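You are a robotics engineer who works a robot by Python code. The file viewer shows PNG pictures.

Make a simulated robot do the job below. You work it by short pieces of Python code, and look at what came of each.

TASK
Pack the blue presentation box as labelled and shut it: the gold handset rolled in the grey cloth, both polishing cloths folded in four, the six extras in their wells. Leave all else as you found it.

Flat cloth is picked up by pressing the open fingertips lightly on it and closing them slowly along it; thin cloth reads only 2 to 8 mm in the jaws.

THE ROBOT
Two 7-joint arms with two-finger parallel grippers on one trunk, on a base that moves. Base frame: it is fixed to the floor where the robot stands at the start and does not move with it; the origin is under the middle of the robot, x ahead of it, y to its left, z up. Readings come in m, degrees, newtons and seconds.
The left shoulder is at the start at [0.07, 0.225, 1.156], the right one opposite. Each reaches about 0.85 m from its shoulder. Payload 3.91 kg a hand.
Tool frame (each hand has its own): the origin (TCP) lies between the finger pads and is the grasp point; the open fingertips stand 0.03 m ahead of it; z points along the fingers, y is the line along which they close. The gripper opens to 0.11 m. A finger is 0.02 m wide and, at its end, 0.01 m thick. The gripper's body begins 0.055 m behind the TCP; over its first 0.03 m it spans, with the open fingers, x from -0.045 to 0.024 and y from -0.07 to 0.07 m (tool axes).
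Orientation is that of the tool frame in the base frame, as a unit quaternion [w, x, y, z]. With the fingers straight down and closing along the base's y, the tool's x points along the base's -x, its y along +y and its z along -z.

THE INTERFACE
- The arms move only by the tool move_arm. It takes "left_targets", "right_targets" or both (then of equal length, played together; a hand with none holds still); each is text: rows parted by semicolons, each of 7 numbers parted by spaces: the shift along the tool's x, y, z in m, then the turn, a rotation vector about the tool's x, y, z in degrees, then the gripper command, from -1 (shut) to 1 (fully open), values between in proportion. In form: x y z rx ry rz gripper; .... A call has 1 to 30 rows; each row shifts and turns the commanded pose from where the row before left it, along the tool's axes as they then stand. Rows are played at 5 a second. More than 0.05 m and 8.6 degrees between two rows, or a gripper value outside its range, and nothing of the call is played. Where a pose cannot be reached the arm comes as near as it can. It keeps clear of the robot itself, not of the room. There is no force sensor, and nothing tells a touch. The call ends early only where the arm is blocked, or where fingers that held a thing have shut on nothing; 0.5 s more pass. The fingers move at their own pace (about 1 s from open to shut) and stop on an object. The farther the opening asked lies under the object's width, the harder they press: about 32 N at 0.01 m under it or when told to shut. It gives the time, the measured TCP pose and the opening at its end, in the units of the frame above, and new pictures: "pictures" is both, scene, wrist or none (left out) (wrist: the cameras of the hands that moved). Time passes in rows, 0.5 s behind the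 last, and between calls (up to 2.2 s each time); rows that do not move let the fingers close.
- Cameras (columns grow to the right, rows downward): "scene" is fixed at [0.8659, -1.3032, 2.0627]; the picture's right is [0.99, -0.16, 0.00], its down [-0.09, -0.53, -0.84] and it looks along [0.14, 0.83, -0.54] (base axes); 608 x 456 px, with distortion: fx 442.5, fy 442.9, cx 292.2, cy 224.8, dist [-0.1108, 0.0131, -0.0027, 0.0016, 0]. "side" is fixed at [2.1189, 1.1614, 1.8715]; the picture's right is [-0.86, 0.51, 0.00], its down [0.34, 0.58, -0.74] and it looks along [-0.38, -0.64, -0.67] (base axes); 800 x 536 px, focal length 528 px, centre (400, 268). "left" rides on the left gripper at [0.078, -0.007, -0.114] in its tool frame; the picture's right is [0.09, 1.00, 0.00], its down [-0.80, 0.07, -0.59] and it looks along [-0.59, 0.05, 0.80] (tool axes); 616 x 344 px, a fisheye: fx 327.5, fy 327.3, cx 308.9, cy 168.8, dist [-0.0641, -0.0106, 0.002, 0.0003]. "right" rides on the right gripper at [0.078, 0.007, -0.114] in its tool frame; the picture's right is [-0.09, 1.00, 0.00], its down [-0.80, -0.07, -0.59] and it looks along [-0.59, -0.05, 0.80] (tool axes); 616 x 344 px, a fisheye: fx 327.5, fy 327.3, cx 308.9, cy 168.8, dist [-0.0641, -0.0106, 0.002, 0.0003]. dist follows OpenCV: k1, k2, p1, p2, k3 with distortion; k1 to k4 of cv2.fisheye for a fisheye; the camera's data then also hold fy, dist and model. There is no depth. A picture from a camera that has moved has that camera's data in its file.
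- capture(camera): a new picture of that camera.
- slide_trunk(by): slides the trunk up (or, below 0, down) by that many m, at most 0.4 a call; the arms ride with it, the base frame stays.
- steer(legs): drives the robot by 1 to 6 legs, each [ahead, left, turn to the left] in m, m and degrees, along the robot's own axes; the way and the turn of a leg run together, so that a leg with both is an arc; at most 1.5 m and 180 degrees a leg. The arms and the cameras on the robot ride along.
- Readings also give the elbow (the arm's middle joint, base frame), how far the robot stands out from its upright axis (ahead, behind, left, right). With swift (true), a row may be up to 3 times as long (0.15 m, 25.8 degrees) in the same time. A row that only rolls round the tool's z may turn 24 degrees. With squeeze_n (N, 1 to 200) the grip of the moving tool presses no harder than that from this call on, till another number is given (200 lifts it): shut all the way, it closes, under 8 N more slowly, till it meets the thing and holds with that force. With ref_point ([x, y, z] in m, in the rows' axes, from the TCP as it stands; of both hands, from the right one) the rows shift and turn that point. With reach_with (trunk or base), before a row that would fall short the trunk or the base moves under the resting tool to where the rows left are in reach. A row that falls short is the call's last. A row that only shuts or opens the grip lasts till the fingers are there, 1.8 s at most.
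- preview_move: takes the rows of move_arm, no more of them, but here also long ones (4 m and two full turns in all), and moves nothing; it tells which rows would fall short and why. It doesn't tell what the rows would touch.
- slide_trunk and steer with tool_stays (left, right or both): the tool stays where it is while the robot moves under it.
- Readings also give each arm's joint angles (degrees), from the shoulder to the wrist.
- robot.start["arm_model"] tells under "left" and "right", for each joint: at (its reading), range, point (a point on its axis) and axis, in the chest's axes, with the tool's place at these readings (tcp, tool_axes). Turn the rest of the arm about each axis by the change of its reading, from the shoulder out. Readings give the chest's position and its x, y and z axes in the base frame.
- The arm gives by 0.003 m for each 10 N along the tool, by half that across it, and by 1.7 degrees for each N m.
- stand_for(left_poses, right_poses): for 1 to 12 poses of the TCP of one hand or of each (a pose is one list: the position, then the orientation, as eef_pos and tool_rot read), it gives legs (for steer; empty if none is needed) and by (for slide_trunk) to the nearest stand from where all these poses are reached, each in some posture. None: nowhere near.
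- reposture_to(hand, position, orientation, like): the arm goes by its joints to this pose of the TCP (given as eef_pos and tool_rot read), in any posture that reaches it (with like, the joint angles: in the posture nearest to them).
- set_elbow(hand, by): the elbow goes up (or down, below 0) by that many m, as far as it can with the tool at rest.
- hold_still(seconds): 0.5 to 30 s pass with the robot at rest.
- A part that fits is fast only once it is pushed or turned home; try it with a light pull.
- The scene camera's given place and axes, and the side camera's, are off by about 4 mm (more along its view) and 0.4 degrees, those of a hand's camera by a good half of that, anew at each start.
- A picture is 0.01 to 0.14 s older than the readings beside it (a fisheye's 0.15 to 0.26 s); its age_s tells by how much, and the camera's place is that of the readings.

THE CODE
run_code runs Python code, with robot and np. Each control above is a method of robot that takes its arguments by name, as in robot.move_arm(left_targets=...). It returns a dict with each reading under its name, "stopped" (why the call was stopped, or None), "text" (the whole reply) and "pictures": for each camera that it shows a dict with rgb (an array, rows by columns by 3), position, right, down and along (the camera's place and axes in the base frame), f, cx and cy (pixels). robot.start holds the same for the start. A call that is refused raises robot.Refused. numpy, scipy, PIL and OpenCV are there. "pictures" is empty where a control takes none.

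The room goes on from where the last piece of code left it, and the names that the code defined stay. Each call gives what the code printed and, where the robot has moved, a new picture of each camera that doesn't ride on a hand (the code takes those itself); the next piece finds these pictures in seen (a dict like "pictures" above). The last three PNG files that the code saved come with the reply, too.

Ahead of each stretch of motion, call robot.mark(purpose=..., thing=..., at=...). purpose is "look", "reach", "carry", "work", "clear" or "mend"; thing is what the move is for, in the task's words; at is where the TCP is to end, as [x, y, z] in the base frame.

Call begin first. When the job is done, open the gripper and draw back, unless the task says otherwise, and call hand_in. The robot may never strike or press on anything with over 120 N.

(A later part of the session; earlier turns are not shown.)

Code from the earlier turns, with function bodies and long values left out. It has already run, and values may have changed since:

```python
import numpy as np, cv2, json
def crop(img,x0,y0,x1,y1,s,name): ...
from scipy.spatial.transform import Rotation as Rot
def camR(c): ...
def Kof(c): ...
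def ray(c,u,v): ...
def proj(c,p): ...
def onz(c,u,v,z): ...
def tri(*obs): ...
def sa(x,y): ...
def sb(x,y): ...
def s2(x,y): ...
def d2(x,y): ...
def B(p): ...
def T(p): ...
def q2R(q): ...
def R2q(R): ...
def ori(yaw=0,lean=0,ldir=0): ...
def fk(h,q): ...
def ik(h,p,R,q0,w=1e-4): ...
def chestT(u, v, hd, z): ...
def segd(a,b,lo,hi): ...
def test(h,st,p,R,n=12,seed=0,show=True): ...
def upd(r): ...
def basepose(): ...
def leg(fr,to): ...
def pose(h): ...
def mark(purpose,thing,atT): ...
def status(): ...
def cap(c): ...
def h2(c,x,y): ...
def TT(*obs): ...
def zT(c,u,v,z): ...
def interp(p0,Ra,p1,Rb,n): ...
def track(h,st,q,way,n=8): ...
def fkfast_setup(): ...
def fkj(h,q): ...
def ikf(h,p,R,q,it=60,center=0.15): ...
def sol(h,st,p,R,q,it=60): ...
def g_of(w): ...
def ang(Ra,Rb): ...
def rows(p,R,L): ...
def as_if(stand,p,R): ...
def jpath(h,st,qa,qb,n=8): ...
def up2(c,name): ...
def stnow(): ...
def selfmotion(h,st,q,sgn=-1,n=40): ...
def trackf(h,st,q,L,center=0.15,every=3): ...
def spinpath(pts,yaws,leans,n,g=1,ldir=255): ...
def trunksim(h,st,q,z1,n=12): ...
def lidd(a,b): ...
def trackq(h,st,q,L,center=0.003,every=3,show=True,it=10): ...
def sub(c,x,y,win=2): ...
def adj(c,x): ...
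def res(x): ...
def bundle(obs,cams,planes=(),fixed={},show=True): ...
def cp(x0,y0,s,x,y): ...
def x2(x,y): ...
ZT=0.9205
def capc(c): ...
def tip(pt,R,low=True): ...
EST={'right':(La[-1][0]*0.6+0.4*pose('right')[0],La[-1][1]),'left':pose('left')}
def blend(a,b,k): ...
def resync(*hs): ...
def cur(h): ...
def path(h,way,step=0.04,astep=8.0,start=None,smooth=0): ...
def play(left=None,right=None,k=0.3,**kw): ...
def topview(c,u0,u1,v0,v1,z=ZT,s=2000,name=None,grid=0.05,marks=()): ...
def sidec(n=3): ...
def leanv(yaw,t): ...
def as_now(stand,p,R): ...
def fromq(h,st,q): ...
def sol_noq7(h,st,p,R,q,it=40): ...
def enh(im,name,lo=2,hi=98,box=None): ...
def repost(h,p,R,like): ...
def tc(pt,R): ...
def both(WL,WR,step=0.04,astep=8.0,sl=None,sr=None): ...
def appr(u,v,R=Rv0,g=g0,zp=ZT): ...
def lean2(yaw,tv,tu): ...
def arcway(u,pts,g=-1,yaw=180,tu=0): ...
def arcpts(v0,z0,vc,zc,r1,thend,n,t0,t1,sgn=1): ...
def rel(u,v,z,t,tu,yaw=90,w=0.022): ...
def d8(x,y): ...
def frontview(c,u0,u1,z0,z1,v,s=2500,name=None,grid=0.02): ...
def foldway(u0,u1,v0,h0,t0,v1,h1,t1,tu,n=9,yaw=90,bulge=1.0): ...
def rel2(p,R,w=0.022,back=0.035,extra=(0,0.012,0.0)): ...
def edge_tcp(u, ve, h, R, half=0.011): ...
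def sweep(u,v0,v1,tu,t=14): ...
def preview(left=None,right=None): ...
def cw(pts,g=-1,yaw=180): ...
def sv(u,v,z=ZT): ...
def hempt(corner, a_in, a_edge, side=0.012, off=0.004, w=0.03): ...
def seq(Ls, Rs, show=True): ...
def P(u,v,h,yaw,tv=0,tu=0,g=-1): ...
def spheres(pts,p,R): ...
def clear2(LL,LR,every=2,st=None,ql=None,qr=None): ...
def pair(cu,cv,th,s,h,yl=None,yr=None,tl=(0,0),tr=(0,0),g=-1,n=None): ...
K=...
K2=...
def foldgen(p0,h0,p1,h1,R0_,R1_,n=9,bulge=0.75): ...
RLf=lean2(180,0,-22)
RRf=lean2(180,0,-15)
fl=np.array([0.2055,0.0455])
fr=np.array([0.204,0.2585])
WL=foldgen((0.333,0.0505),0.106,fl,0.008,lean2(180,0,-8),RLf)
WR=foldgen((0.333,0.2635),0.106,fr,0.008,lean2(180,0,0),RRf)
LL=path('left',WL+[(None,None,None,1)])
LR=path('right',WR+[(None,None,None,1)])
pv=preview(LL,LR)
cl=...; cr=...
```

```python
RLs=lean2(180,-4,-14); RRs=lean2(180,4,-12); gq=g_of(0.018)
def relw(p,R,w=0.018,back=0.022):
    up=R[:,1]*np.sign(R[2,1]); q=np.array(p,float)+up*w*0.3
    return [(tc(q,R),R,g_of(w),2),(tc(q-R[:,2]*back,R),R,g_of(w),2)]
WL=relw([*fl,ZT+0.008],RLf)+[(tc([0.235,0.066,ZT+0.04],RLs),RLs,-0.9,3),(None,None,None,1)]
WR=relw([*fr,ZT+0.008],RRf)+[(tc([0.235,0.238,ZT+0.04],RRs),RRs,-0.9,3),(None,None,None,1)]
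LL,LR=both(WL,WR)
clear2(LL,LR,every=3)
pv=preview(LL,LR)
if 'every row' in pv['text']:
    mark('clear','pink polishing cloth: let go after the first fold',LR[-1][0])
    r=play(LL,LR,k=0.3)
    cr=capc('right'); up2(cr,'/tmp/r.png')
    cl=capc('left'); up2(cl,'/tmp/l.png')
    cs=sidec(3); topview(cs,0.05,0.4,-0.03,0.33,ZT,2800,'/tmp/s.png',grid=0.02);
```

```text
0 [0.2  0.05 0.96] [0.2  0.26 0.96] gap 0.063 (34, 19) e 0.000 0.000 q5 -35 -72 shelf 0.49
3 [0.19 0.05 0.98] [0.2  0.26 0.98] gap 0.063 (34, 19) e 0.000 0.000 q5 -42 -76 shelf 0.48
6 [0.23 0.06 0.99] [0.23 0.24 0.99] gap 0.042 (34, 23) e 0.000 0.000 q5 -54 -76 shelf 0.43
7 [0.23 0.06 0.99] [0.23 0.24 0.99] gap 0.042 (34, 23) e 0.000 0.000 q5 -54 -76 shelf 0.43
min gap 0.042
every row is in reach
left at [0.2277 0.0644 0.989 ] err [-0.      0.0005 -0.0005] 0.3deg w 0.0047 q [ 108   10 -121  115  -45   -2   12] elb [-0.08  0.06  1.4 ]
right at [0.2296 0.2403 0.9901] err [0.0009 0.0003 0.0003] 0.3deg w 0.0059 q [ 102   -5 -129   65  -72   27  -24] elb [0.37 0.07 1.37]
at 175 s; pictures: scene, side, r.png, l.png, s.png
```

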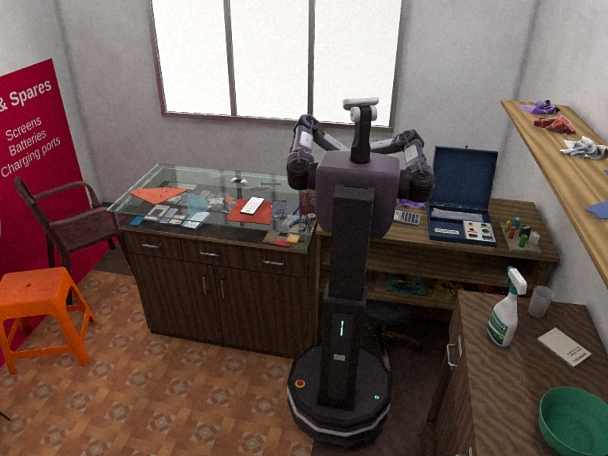

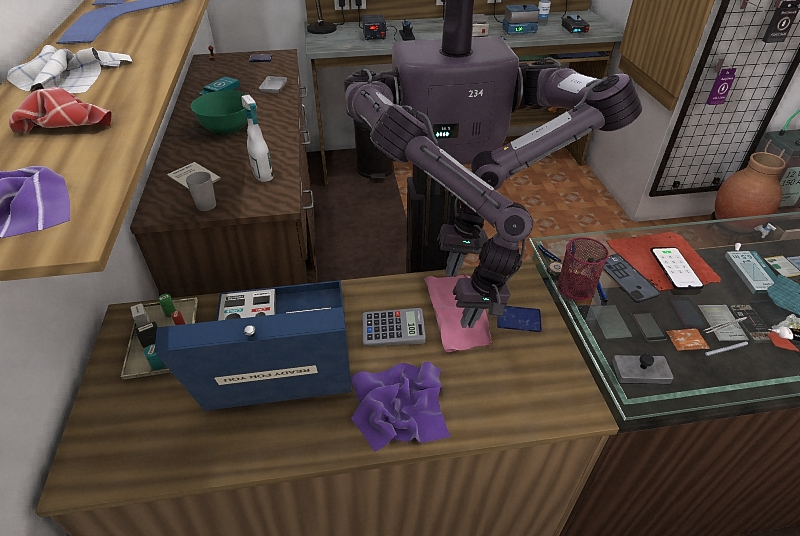

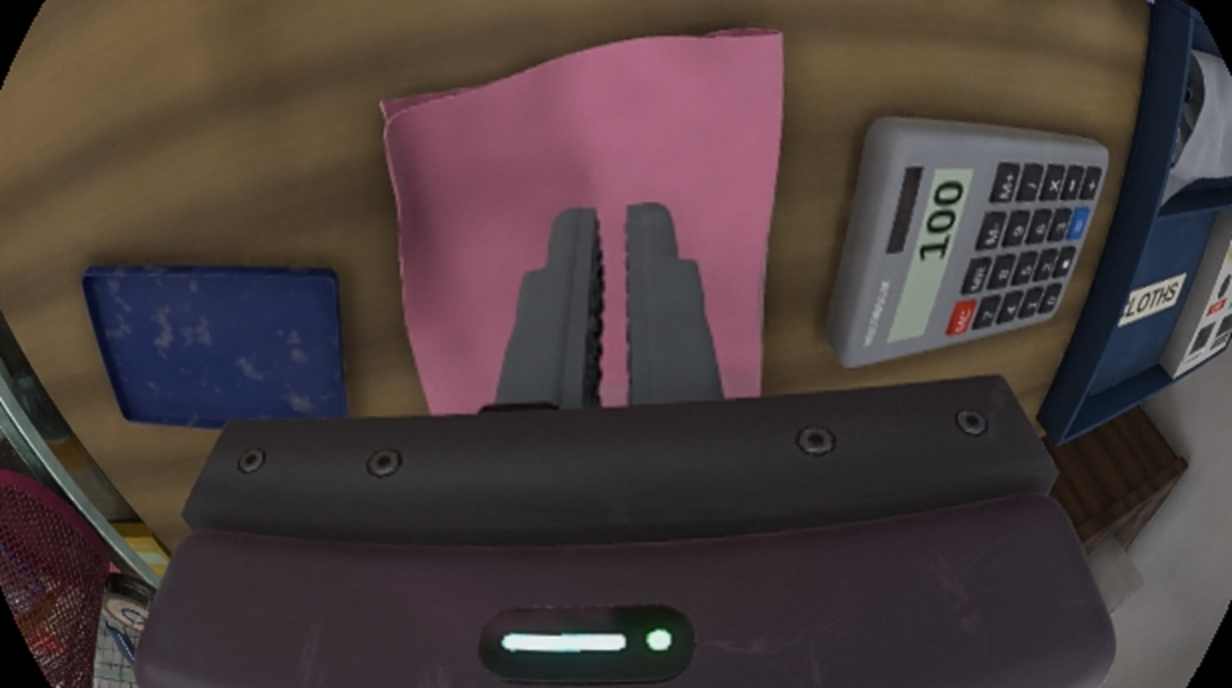

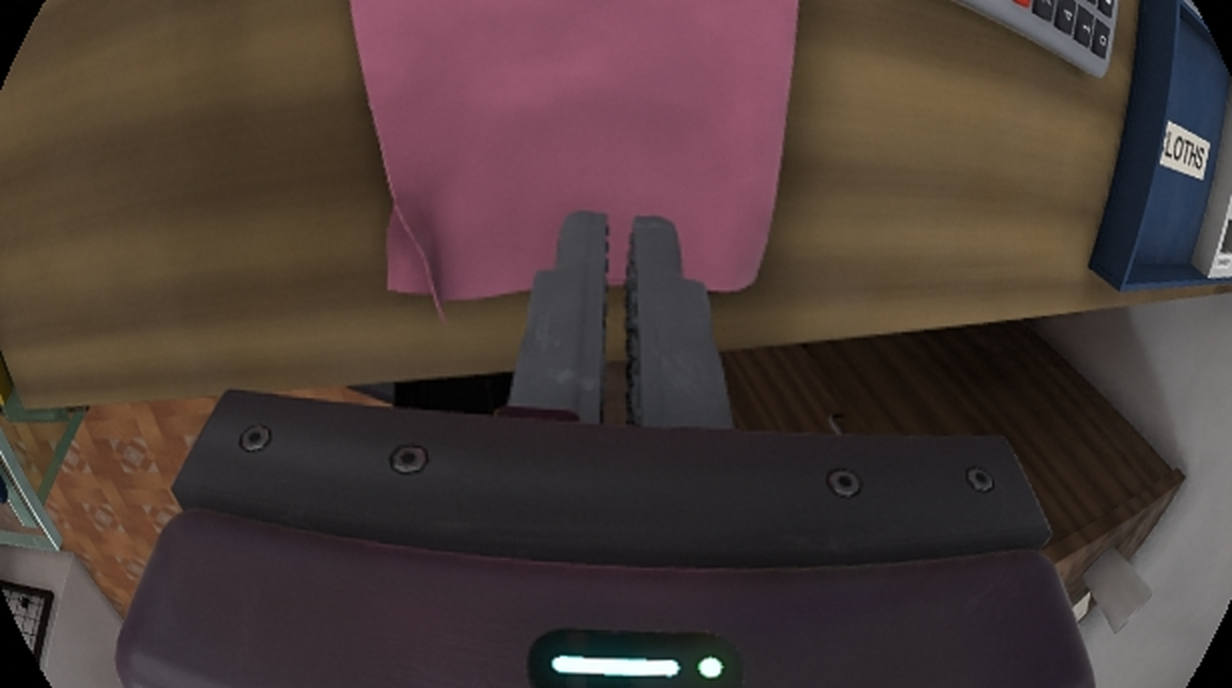

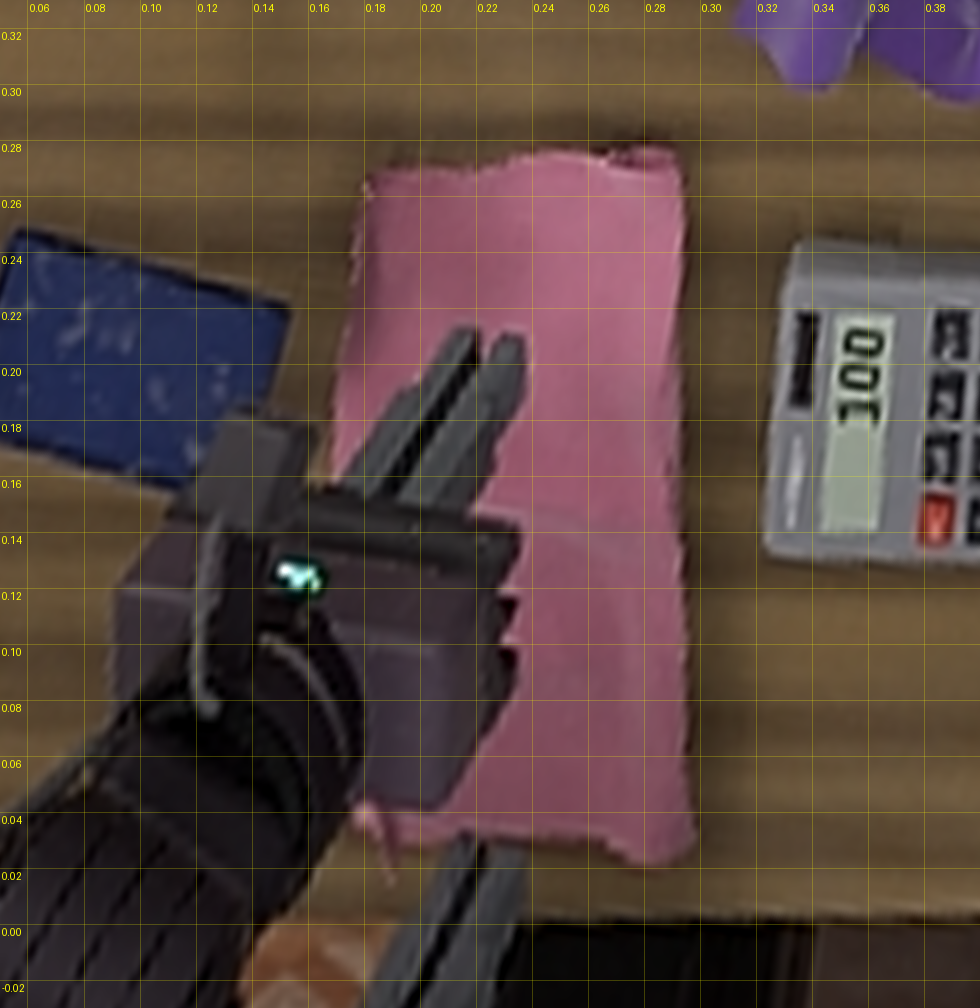

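```python
topview(cr,0.15,0.33,0.17,0.31,ZT+0.002,6000,'/tmp/r.png',grid=0.01)
topview(cl,0.15,0.33,0.0,0.14,ZT+0.002,6000,'/tmp/l.png',grid=0.01)
for t in (10,8,6):
    Ls=[P(0.19,0.12,0.06,205,0,-12),P(0.17,0.22,0.06,250,0,-12),P(0.194,0.26,0.03,270,0,-t),P(0.194,0.26,0.0,270,0,-t),P(0.194,0.16,0.09,270,0,-t),P(0.194,0.056,0.01,270,0,-t)]
    Rs=[P(0.29,0.27,0.06,150,0,2),P(0.31,0.27,0.06,110,0,10),P(0.284,0.264,0.03,90,0,t),P(0.284,0.264,0.0,90,0,t),P(0.284,0.16,0.09,90,0,t),P(0.284,0.056,0.01,90,0,t)]
    LL,LR=both(Ls,Rs); print(t,len(LL)); clear2(LL,LR,every=3 if t==8 else 0)
```

```text
10 23
min gap 0.028
8 23
0 [0.22 0.08 0.99] [0.24 0.25 0.99] gap 0.039 (34, 19) e 0.000 0.000 q5 -46 -71 shelf 0.40
3 [0.19 0.11 1.01] [0.28 0.26 1.01] gap 0.068 (34, 15) e 0.000 0.000 q5 -53 -69 shelf 0.33
6 [0.18 0.15 1.01] [0.3  0.27 1.01] gap 0.060 (32, 18) e 0.000 0.000 q5 -58 -68 shelf 0.30
9 [0.17 0.2  1.01] [0.31 0.27 1.01] gap 0.053 (30, 18) e 0.000 0.000 q5 -62 -68 shelf 0.28
12 [0.18 0.25 0.99] [0.3  0.27 0.99] gap 0.031 (30, 14) e 0.000 0.000 q5 -65 -68 shelf 0.29
15 [0.19 0.24 0.97] [0.29 0.24 0.97] gap 0.020 (26, 18) e 0.000 0.000 q5 -66 -68 shelf 0.28
18 [0.19 0.16 1.04] [0.29 0.16 1.04] gap 0.020 (26, 18) e 0.000 0.000 q5 -71 -73 shelf 0.23
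21 [0.19 0.08 0.98] [0.29 0.08 0.98] gap 0.020 (26, 18) e 0.000 0.000 q5 -66 -67 shelf 0.22
22 [0.19 0.06 0.96] [0.29 0.06 0.96] gap 0.020 (26, 18) e 0.000 0.000 q5 -64 -65 shelf 0.23
min gap 0.020
6 23
min gap 0.013
at 175 s; pictures: r.png, l.png
```

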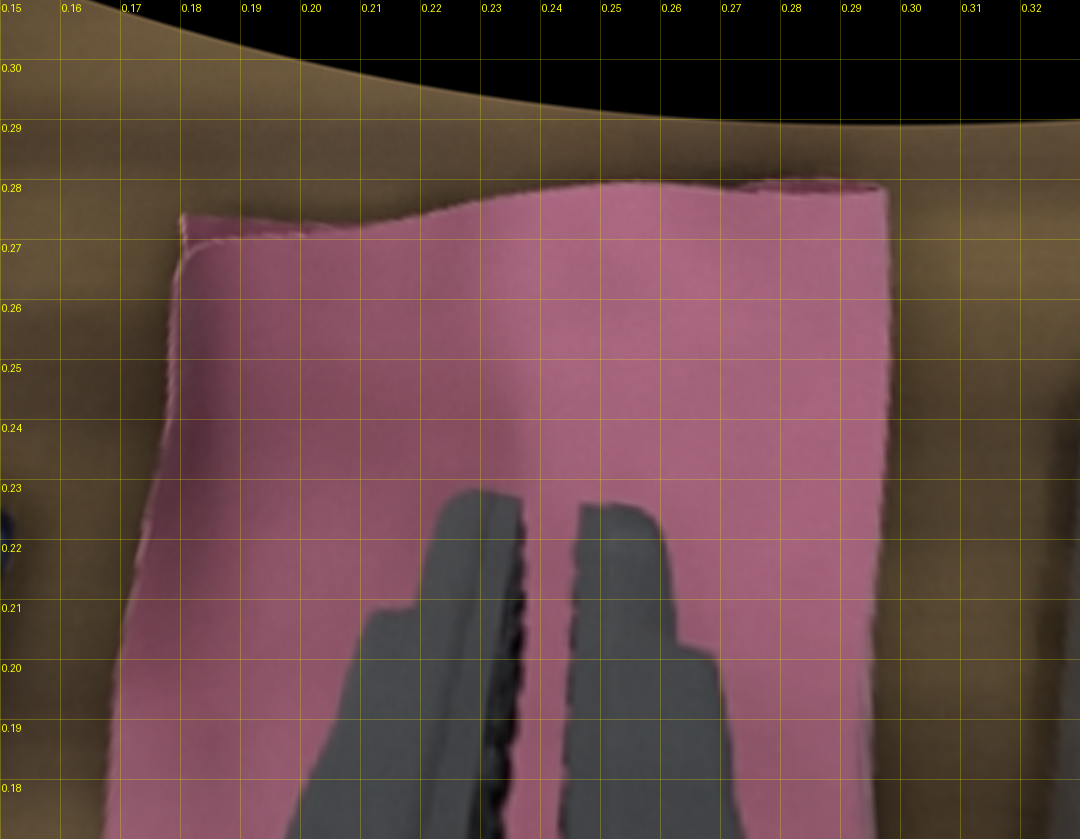

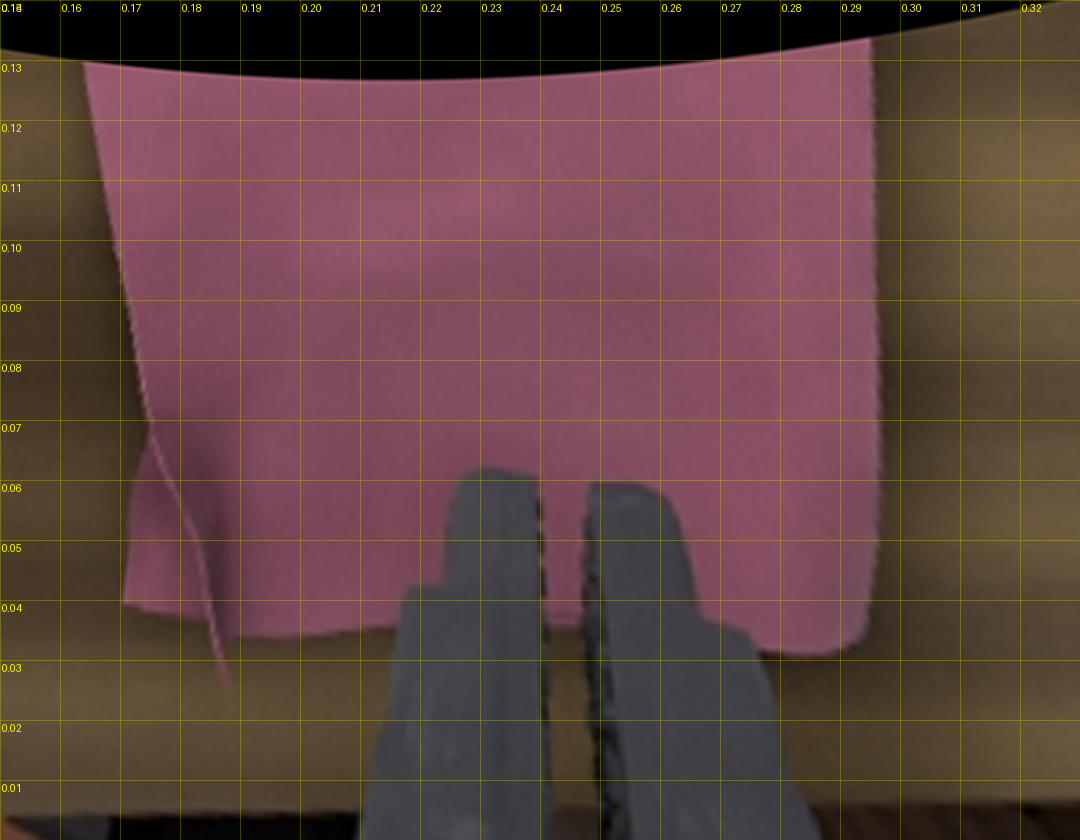

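```python
g=g_of(0.031); t=9
pl=np.array([0.198,0.2605]); pr=np.array([0.2845,0.2665])
Ls=[P(0.19,0.12,0.055,205,0,-12,g),P(0.175,0.22,0.055,250,0,-12,g),P(*pl,0.028,270,0,-t,g)+(3,),P(*pl,0.0016,270,0,-t,g)+(3,),(None,None,None,1)]
Rs=[P(0.29,0.27,0.055,150,0,2,g),P(0.305,0.27,0.055,110,0,10,g),P(*pr,0.028,90,0,t,g)+(3,),P(*pr,0.0016,90,0,t,g)+(3,),(None,None,None,1)]
Rl=Ls[-2][1]; Rr_=Rs[-2][1]
LL,LR=both(Ls,Rs,astep=8.4); clear2(LL,LR,every=0)
pv=preview(LL,LR)
if 'every row' in pv['text']:
    mark('reach','pink polishing cloth: far corners of the strip',LR[-1][0])
    r=play(LL,LR,k=0)
    cr=capc('right'); up2(cr,'/tmp/r.png')
    cl=capc('left'); up2(cl,'/tmp/l.png')
    cs=sidec(3); crop(cs['rgb'],380,200,560,380,6,'/tmp/s.png')
```

```text
min gap 0.021
every row is in reach
left at [0.1944 0.2608 0.9527] err [0.0011 0.0003 0.001 ] 0.3deg w 0.0308 q [  92    5 -116   64  -58   17   64] elb [-0.05  0.07  1.32]
right at [0.2904 0.2665 0.9528] err [ 0.0012 -0.      0.0011] 0.3deg w 0.0308 q [  88   24 -108   72  -65   10   50] elb [0.51 0.06 1.3 ]
at 179 s; pictures: scene, side, r.png, l.png, s.png
```

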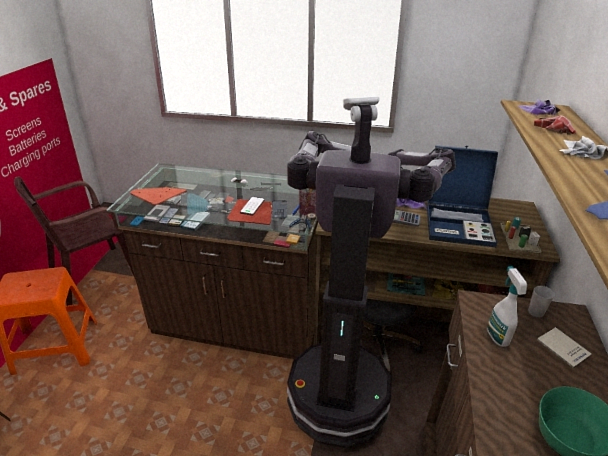

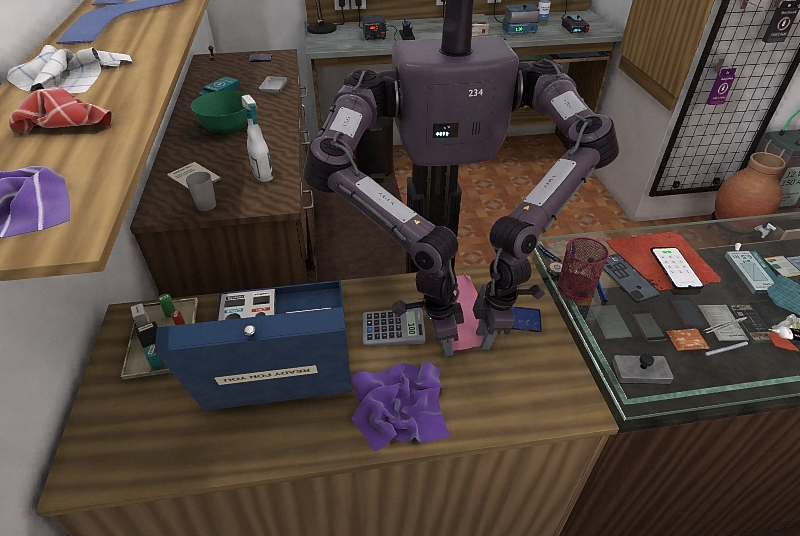

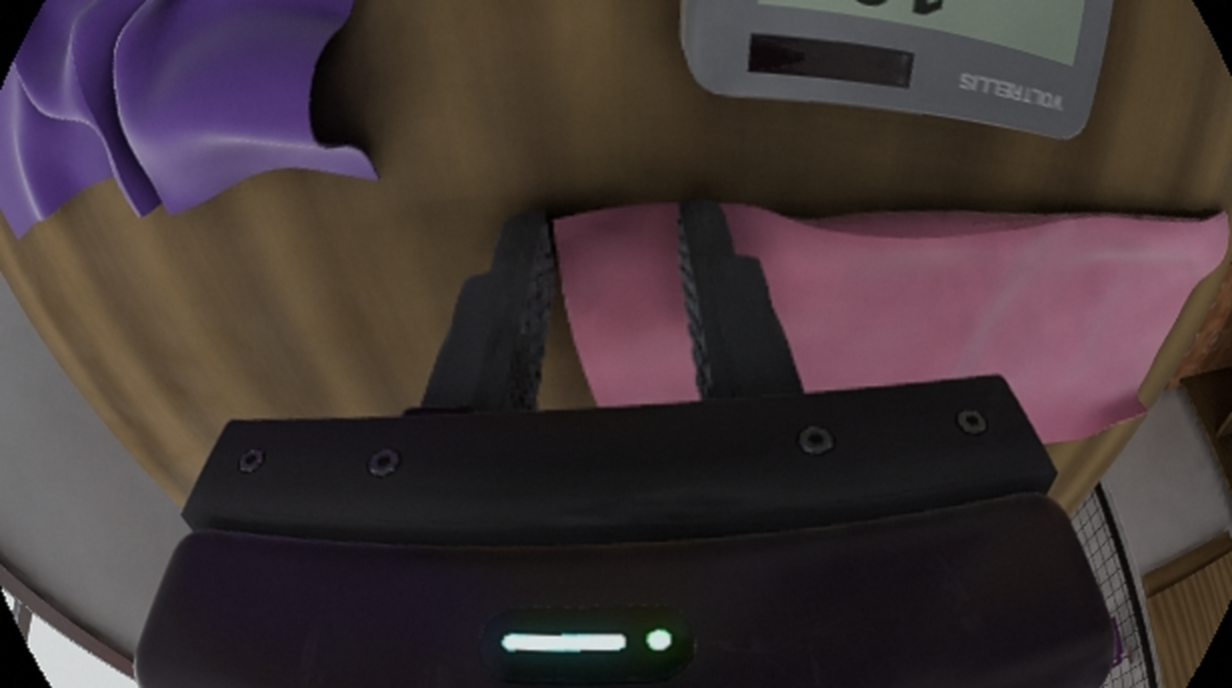

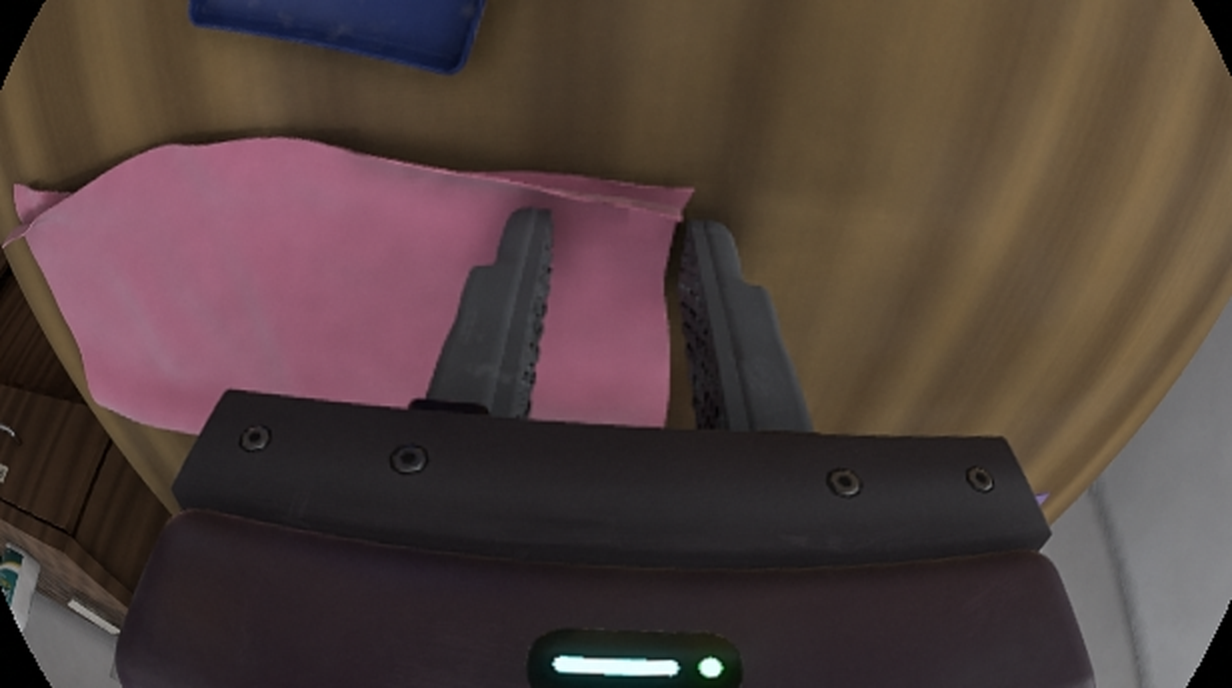

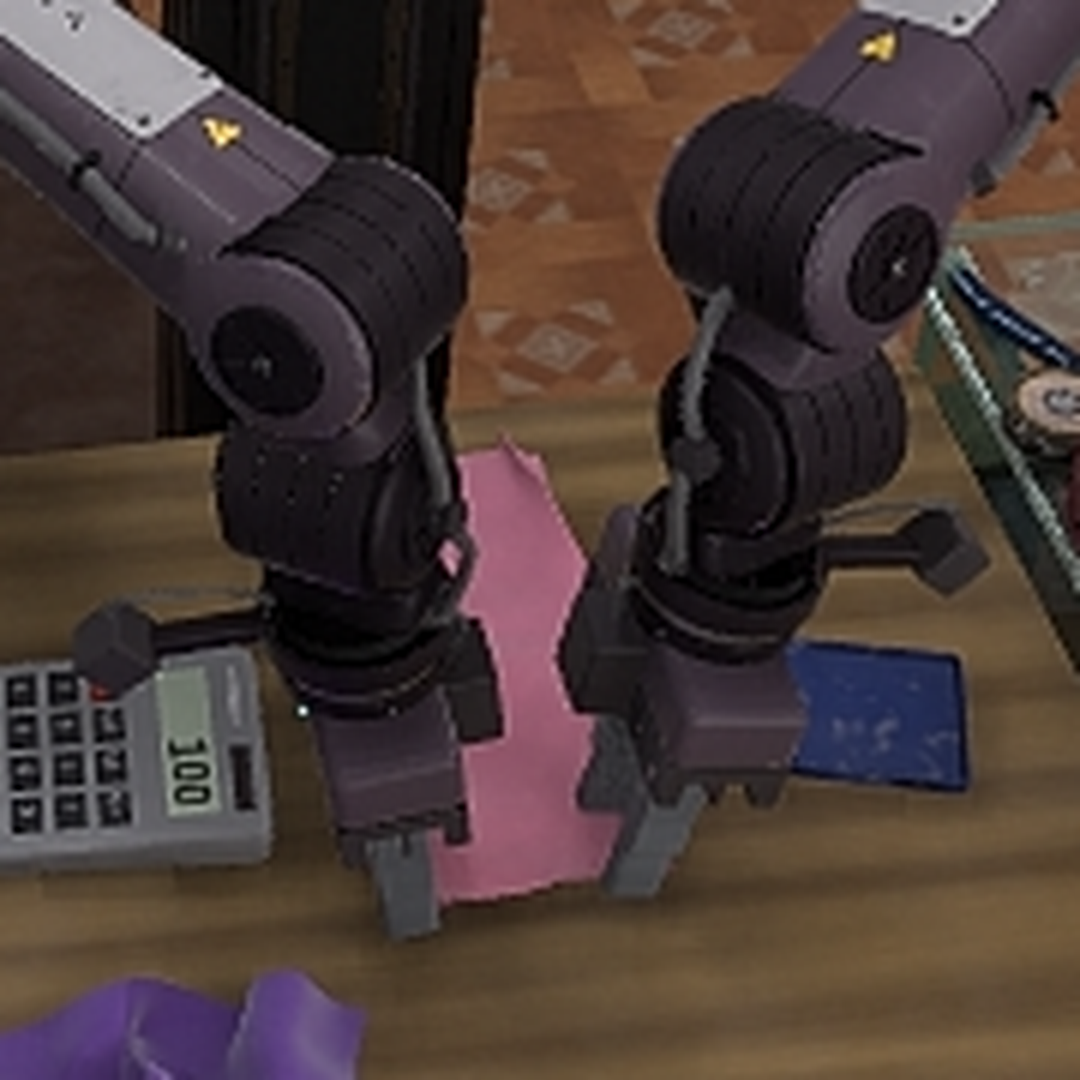

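```python
sh=np.array([0,-0.010,-0.0004])
pL0=EST['left'][0]+sh; pR0=EST['right'][0]+sh
LL,LR=both([(pL0,Rl,-1,6),(pL0,Rl,-1,2)],[(pR0,Rr_,-1,6),(pR0,Rr_,-1,2)])
mark('work','pink polishing cloth: pinch the far corners of the strip',pR0)
r=play(LL,LR,k=0)
cr=capc('right'); up2(cr,'/tmp/r.png')
cl=capc('left'); up2(cl,'/tmp/l.png')
```

```text
left at [0.195  0.2514 0.9527] err [0.0017 0.0009 0.0014] 0.4deg w 0.0094 q [  92    6 -116   67  -59   16   65] elb [-0.05  0.07  1.32]
right at [0.2902 0.2563 0.9528] err [ 0.001  -0.0002  0.0015] 0.4deg w 0.002 q [  88   26 -107   76  -65    8   52] elb [0.52 0.05 1.3 ]
at 181 s; pictures: scene, side, r.png, l.png
```

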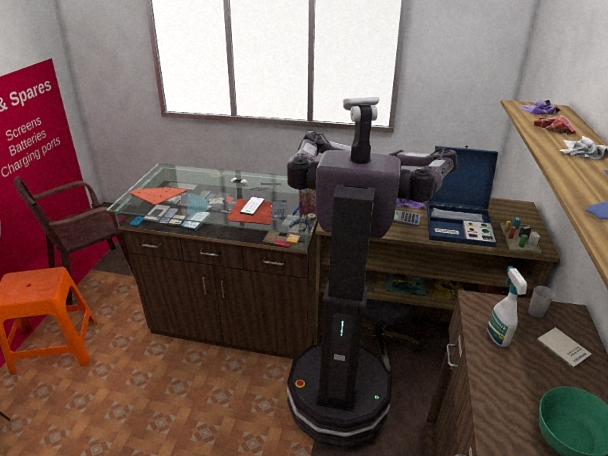

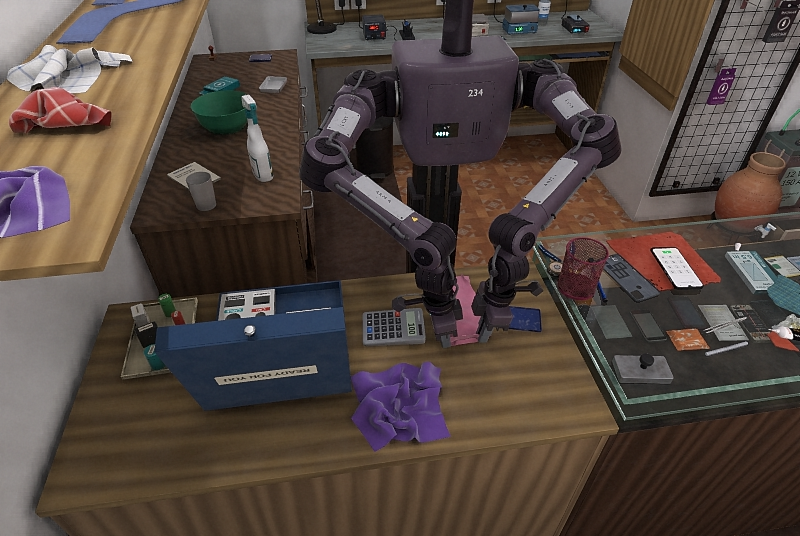

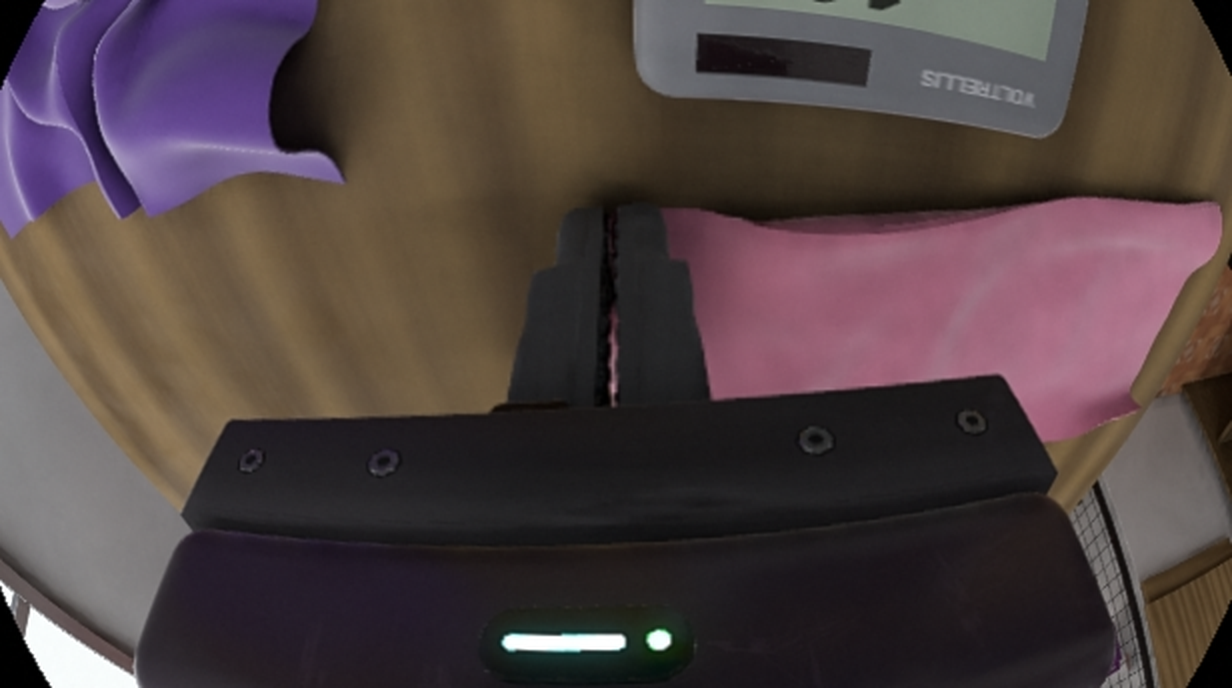

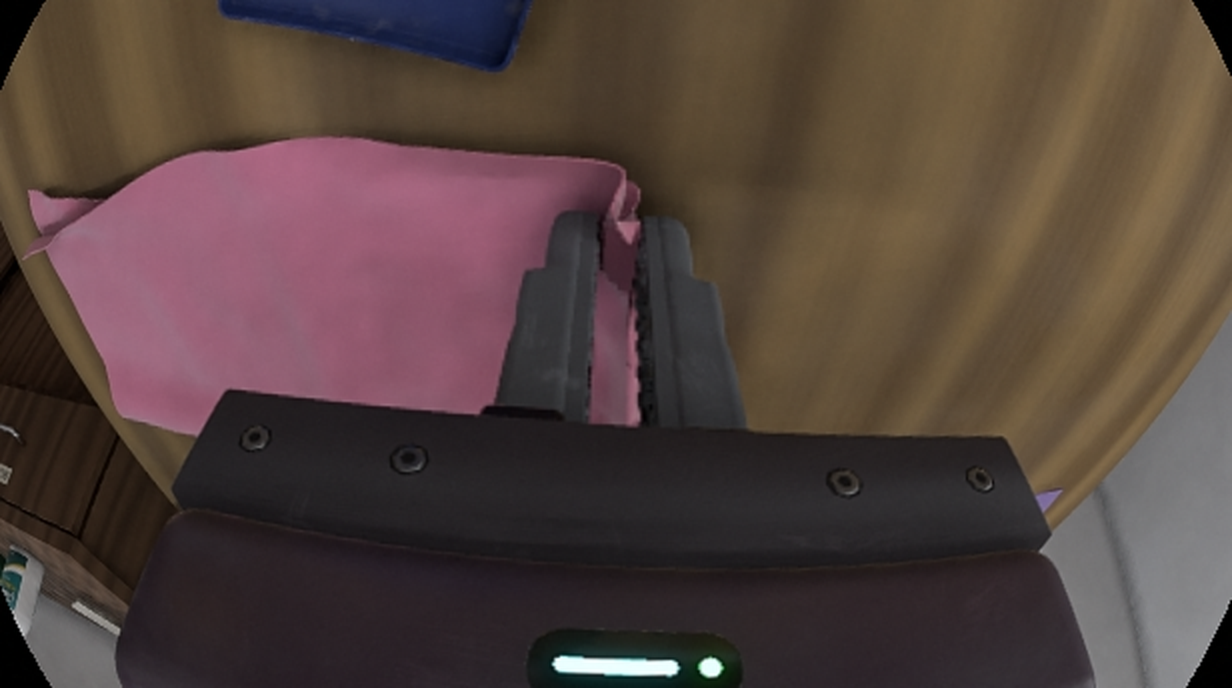

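```python
pl=np.array([0.1995,0.2505]); pr=np.array([0.2845,0.2565])
Ls=[P(pl[0],pl[1]-0.002,0.018,270,0,-9)+(2,),P(pl[0],pl[1]-0.012,0.042,270,0,-9)+(2,),(None,None,None,1)]
Rs=[P(pr[0],pr[1]-0.002,0.018,90,0,9)+(2,),P(pr[0],pr[1]-0.012,0.042,90,0,9)+(2,),(None,None,None,1)]
LL,LR=both(Ls,Rs)
mark('work','pink polishing cloth: second fold',tc([0.284,0.06,ZT+0.01],Rr_))
r=play(LL,LR,k=0.3)
cr=capc('right'); up2(cr,'/tmp/r.png')
cl=capc('left'); up2(cl,'/tmp/l.png')
cs=sidec(4); crop(np.clip(cs['rgb']*1.3,0,255).astype(np.uint8),420,270,520,370,10,'/tmp/s.png')
```

```text
left at [0.1961 0.2393 0.9918] err [ 0.0013  0.0008 -0.0003] 0.2deg w 0.0094 q [  98    8 -114   75  -61   16   69] elb [-0.07  0.07  1.35]
right at [0.2886 0.2441 0.992 ] err [-0.0006 -0.0004 -0.0001] 0.3deg w 0.002 q [  93   28 -106   82  -69    9   56] elb [0.53 0.05 1.32]
at 183 s; pictures: scene, side, r.png, l.png, s.png
```

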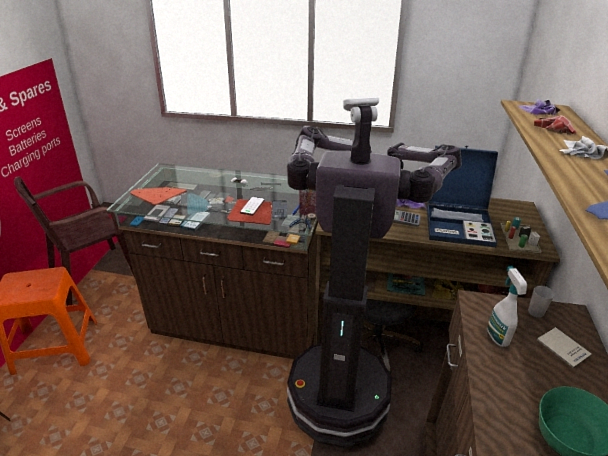

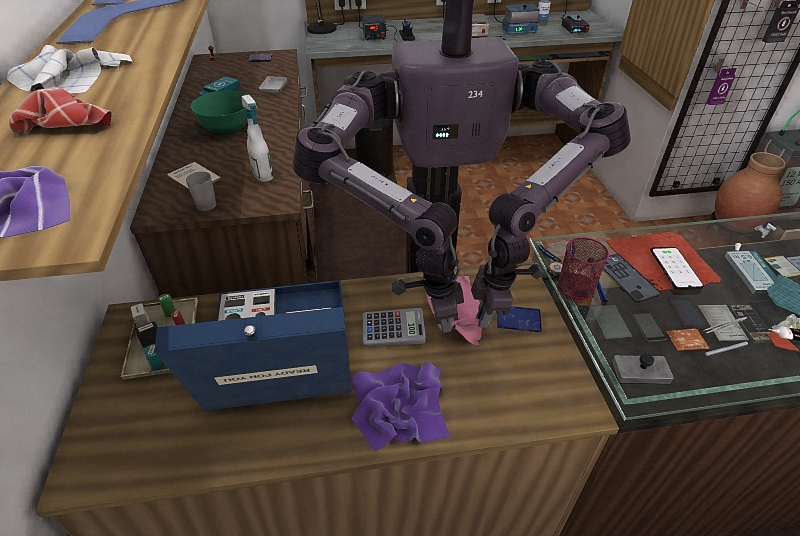

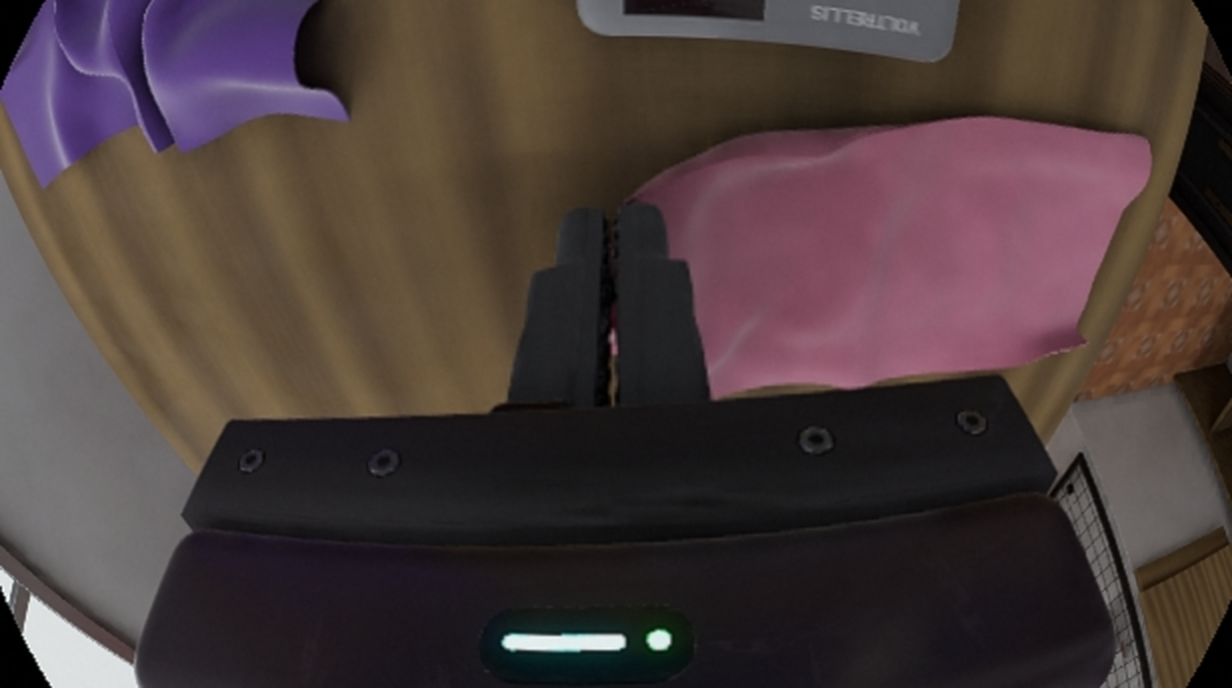

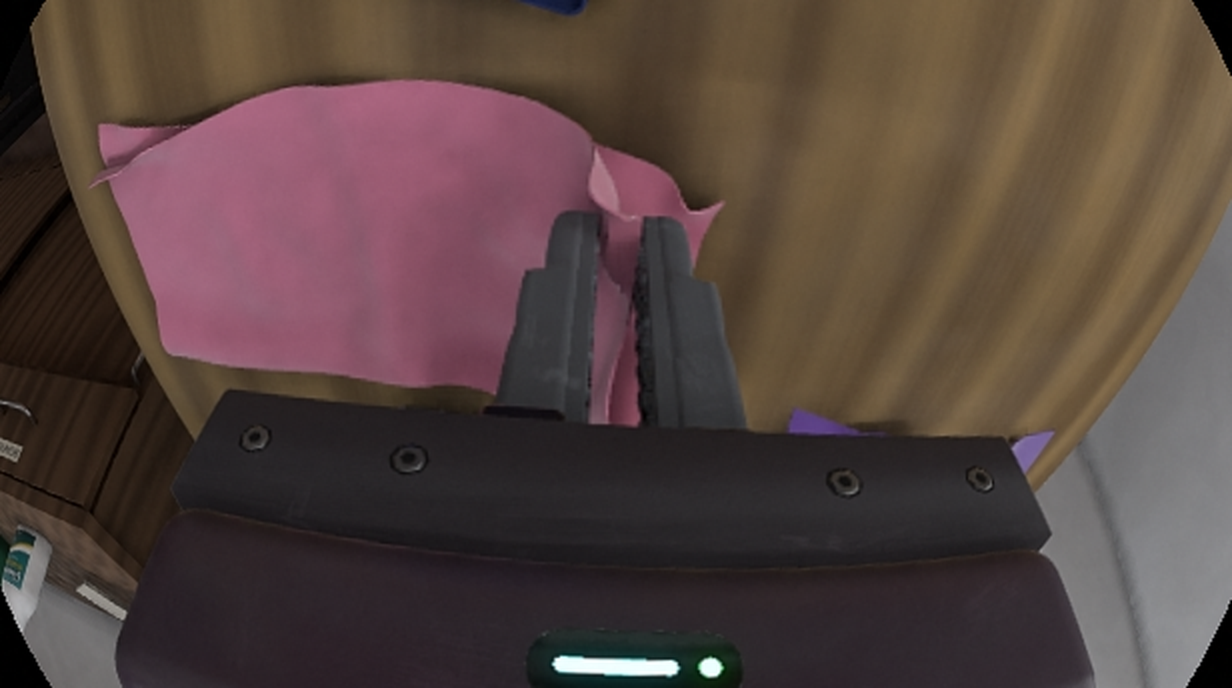

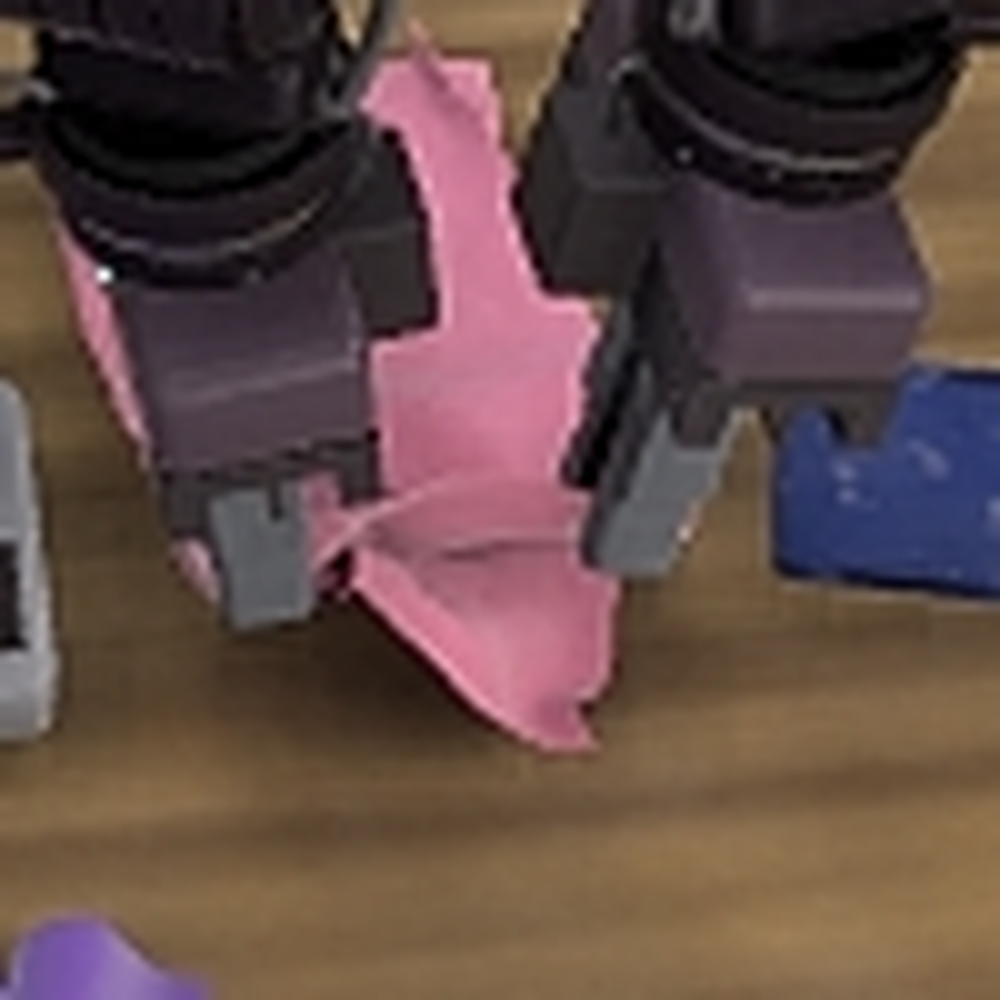

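```python
cls=[capc('left') for _ in range(6)]; im=np.mean([c['rgb'] for c in cls],0)
crop(np.clip((im-20)*1.7,0,255).astype(np.uint8),260,55,380,215,7,'/tmp/l.png')
print(TT(h2(cl,724,202),(cs,*cp(420,270,10,600,748))))
print(TT(h2(cl,672,175),(cs,*cp(420,270,10,612,660))))
```

```text
(array([0.2091, 0.2703, 0.9239]), [0.0012, 0.0012])
(array([0.2001, 0.2509, 0.9289]), [0.0034, 0.0034])
at 183 s; pictures: l.png
```

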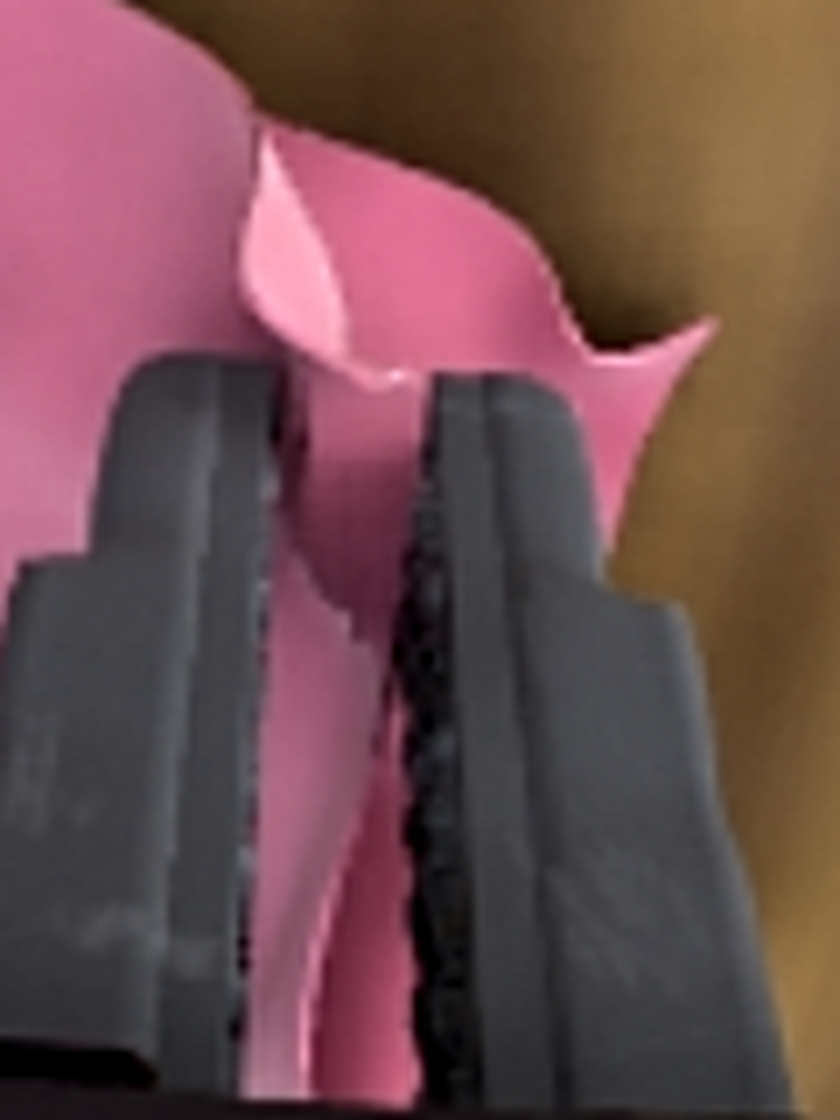

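```python
Ls=[P(pl[0]-0.002,pl[1]+0.001,0.022,270,0,-9)+(2,),P(pl[0]-0.003,pl[1]+0.004,0.008,270,0,-9)+(2,),P(pl[0]-0.003,pl[1]+0.008,0.009,270,0,-9,g_of(0.034))+(2,),P(pl[0]-0.003,pl[1]+0.010,0.022,270,0,-9,g_of(0.036))+(2,),(None,None,None,1)]
Rs=[P(pr[0],pr[1]+0.001,0.02,90,0,9)+(2,),P(pr[0]-0.001,pr[1]+0.002,0.004,90,0,9)+(2,),(None,None,None,2),(None,None,None,2),(None,None,None,1)]
LL,LR=both(Ls,Rs)
mark('mend','pink polishing cloth: lower layer missed, pinch the corner again',LL[-1][0])
r=play(LL,LR,k=0.3)
cr=capc('right'); up2(cr,'/tmp/r.png')
cl=capc('left'); up2(cl,'/tmp/l.png')
cs=sidec(4); crop(np.clip(cs['rgb']*1.3,0,255).astype(np.uint8),420,270,520,370,10,'/tmp/s.png')
```

```text
left at [0.1936 0.2606 0.9716] err [ 0.0018  0.0001 -0.0005] 0.1deg w 0.0363 q [  95    6 -116   67  -60   18   65] elb [-0.05  0.07  1.33]
right at [0.2882 0.2588 0.9539] err [ 0.      0.0003 -0.0002] 0.2deg w 0.002 q [  89   25 -107   76  -65    8   52] elb [0.52 0.05 1.3 ]
at 185 s; pictures: scene, side, r.png, l.png, s.png
```

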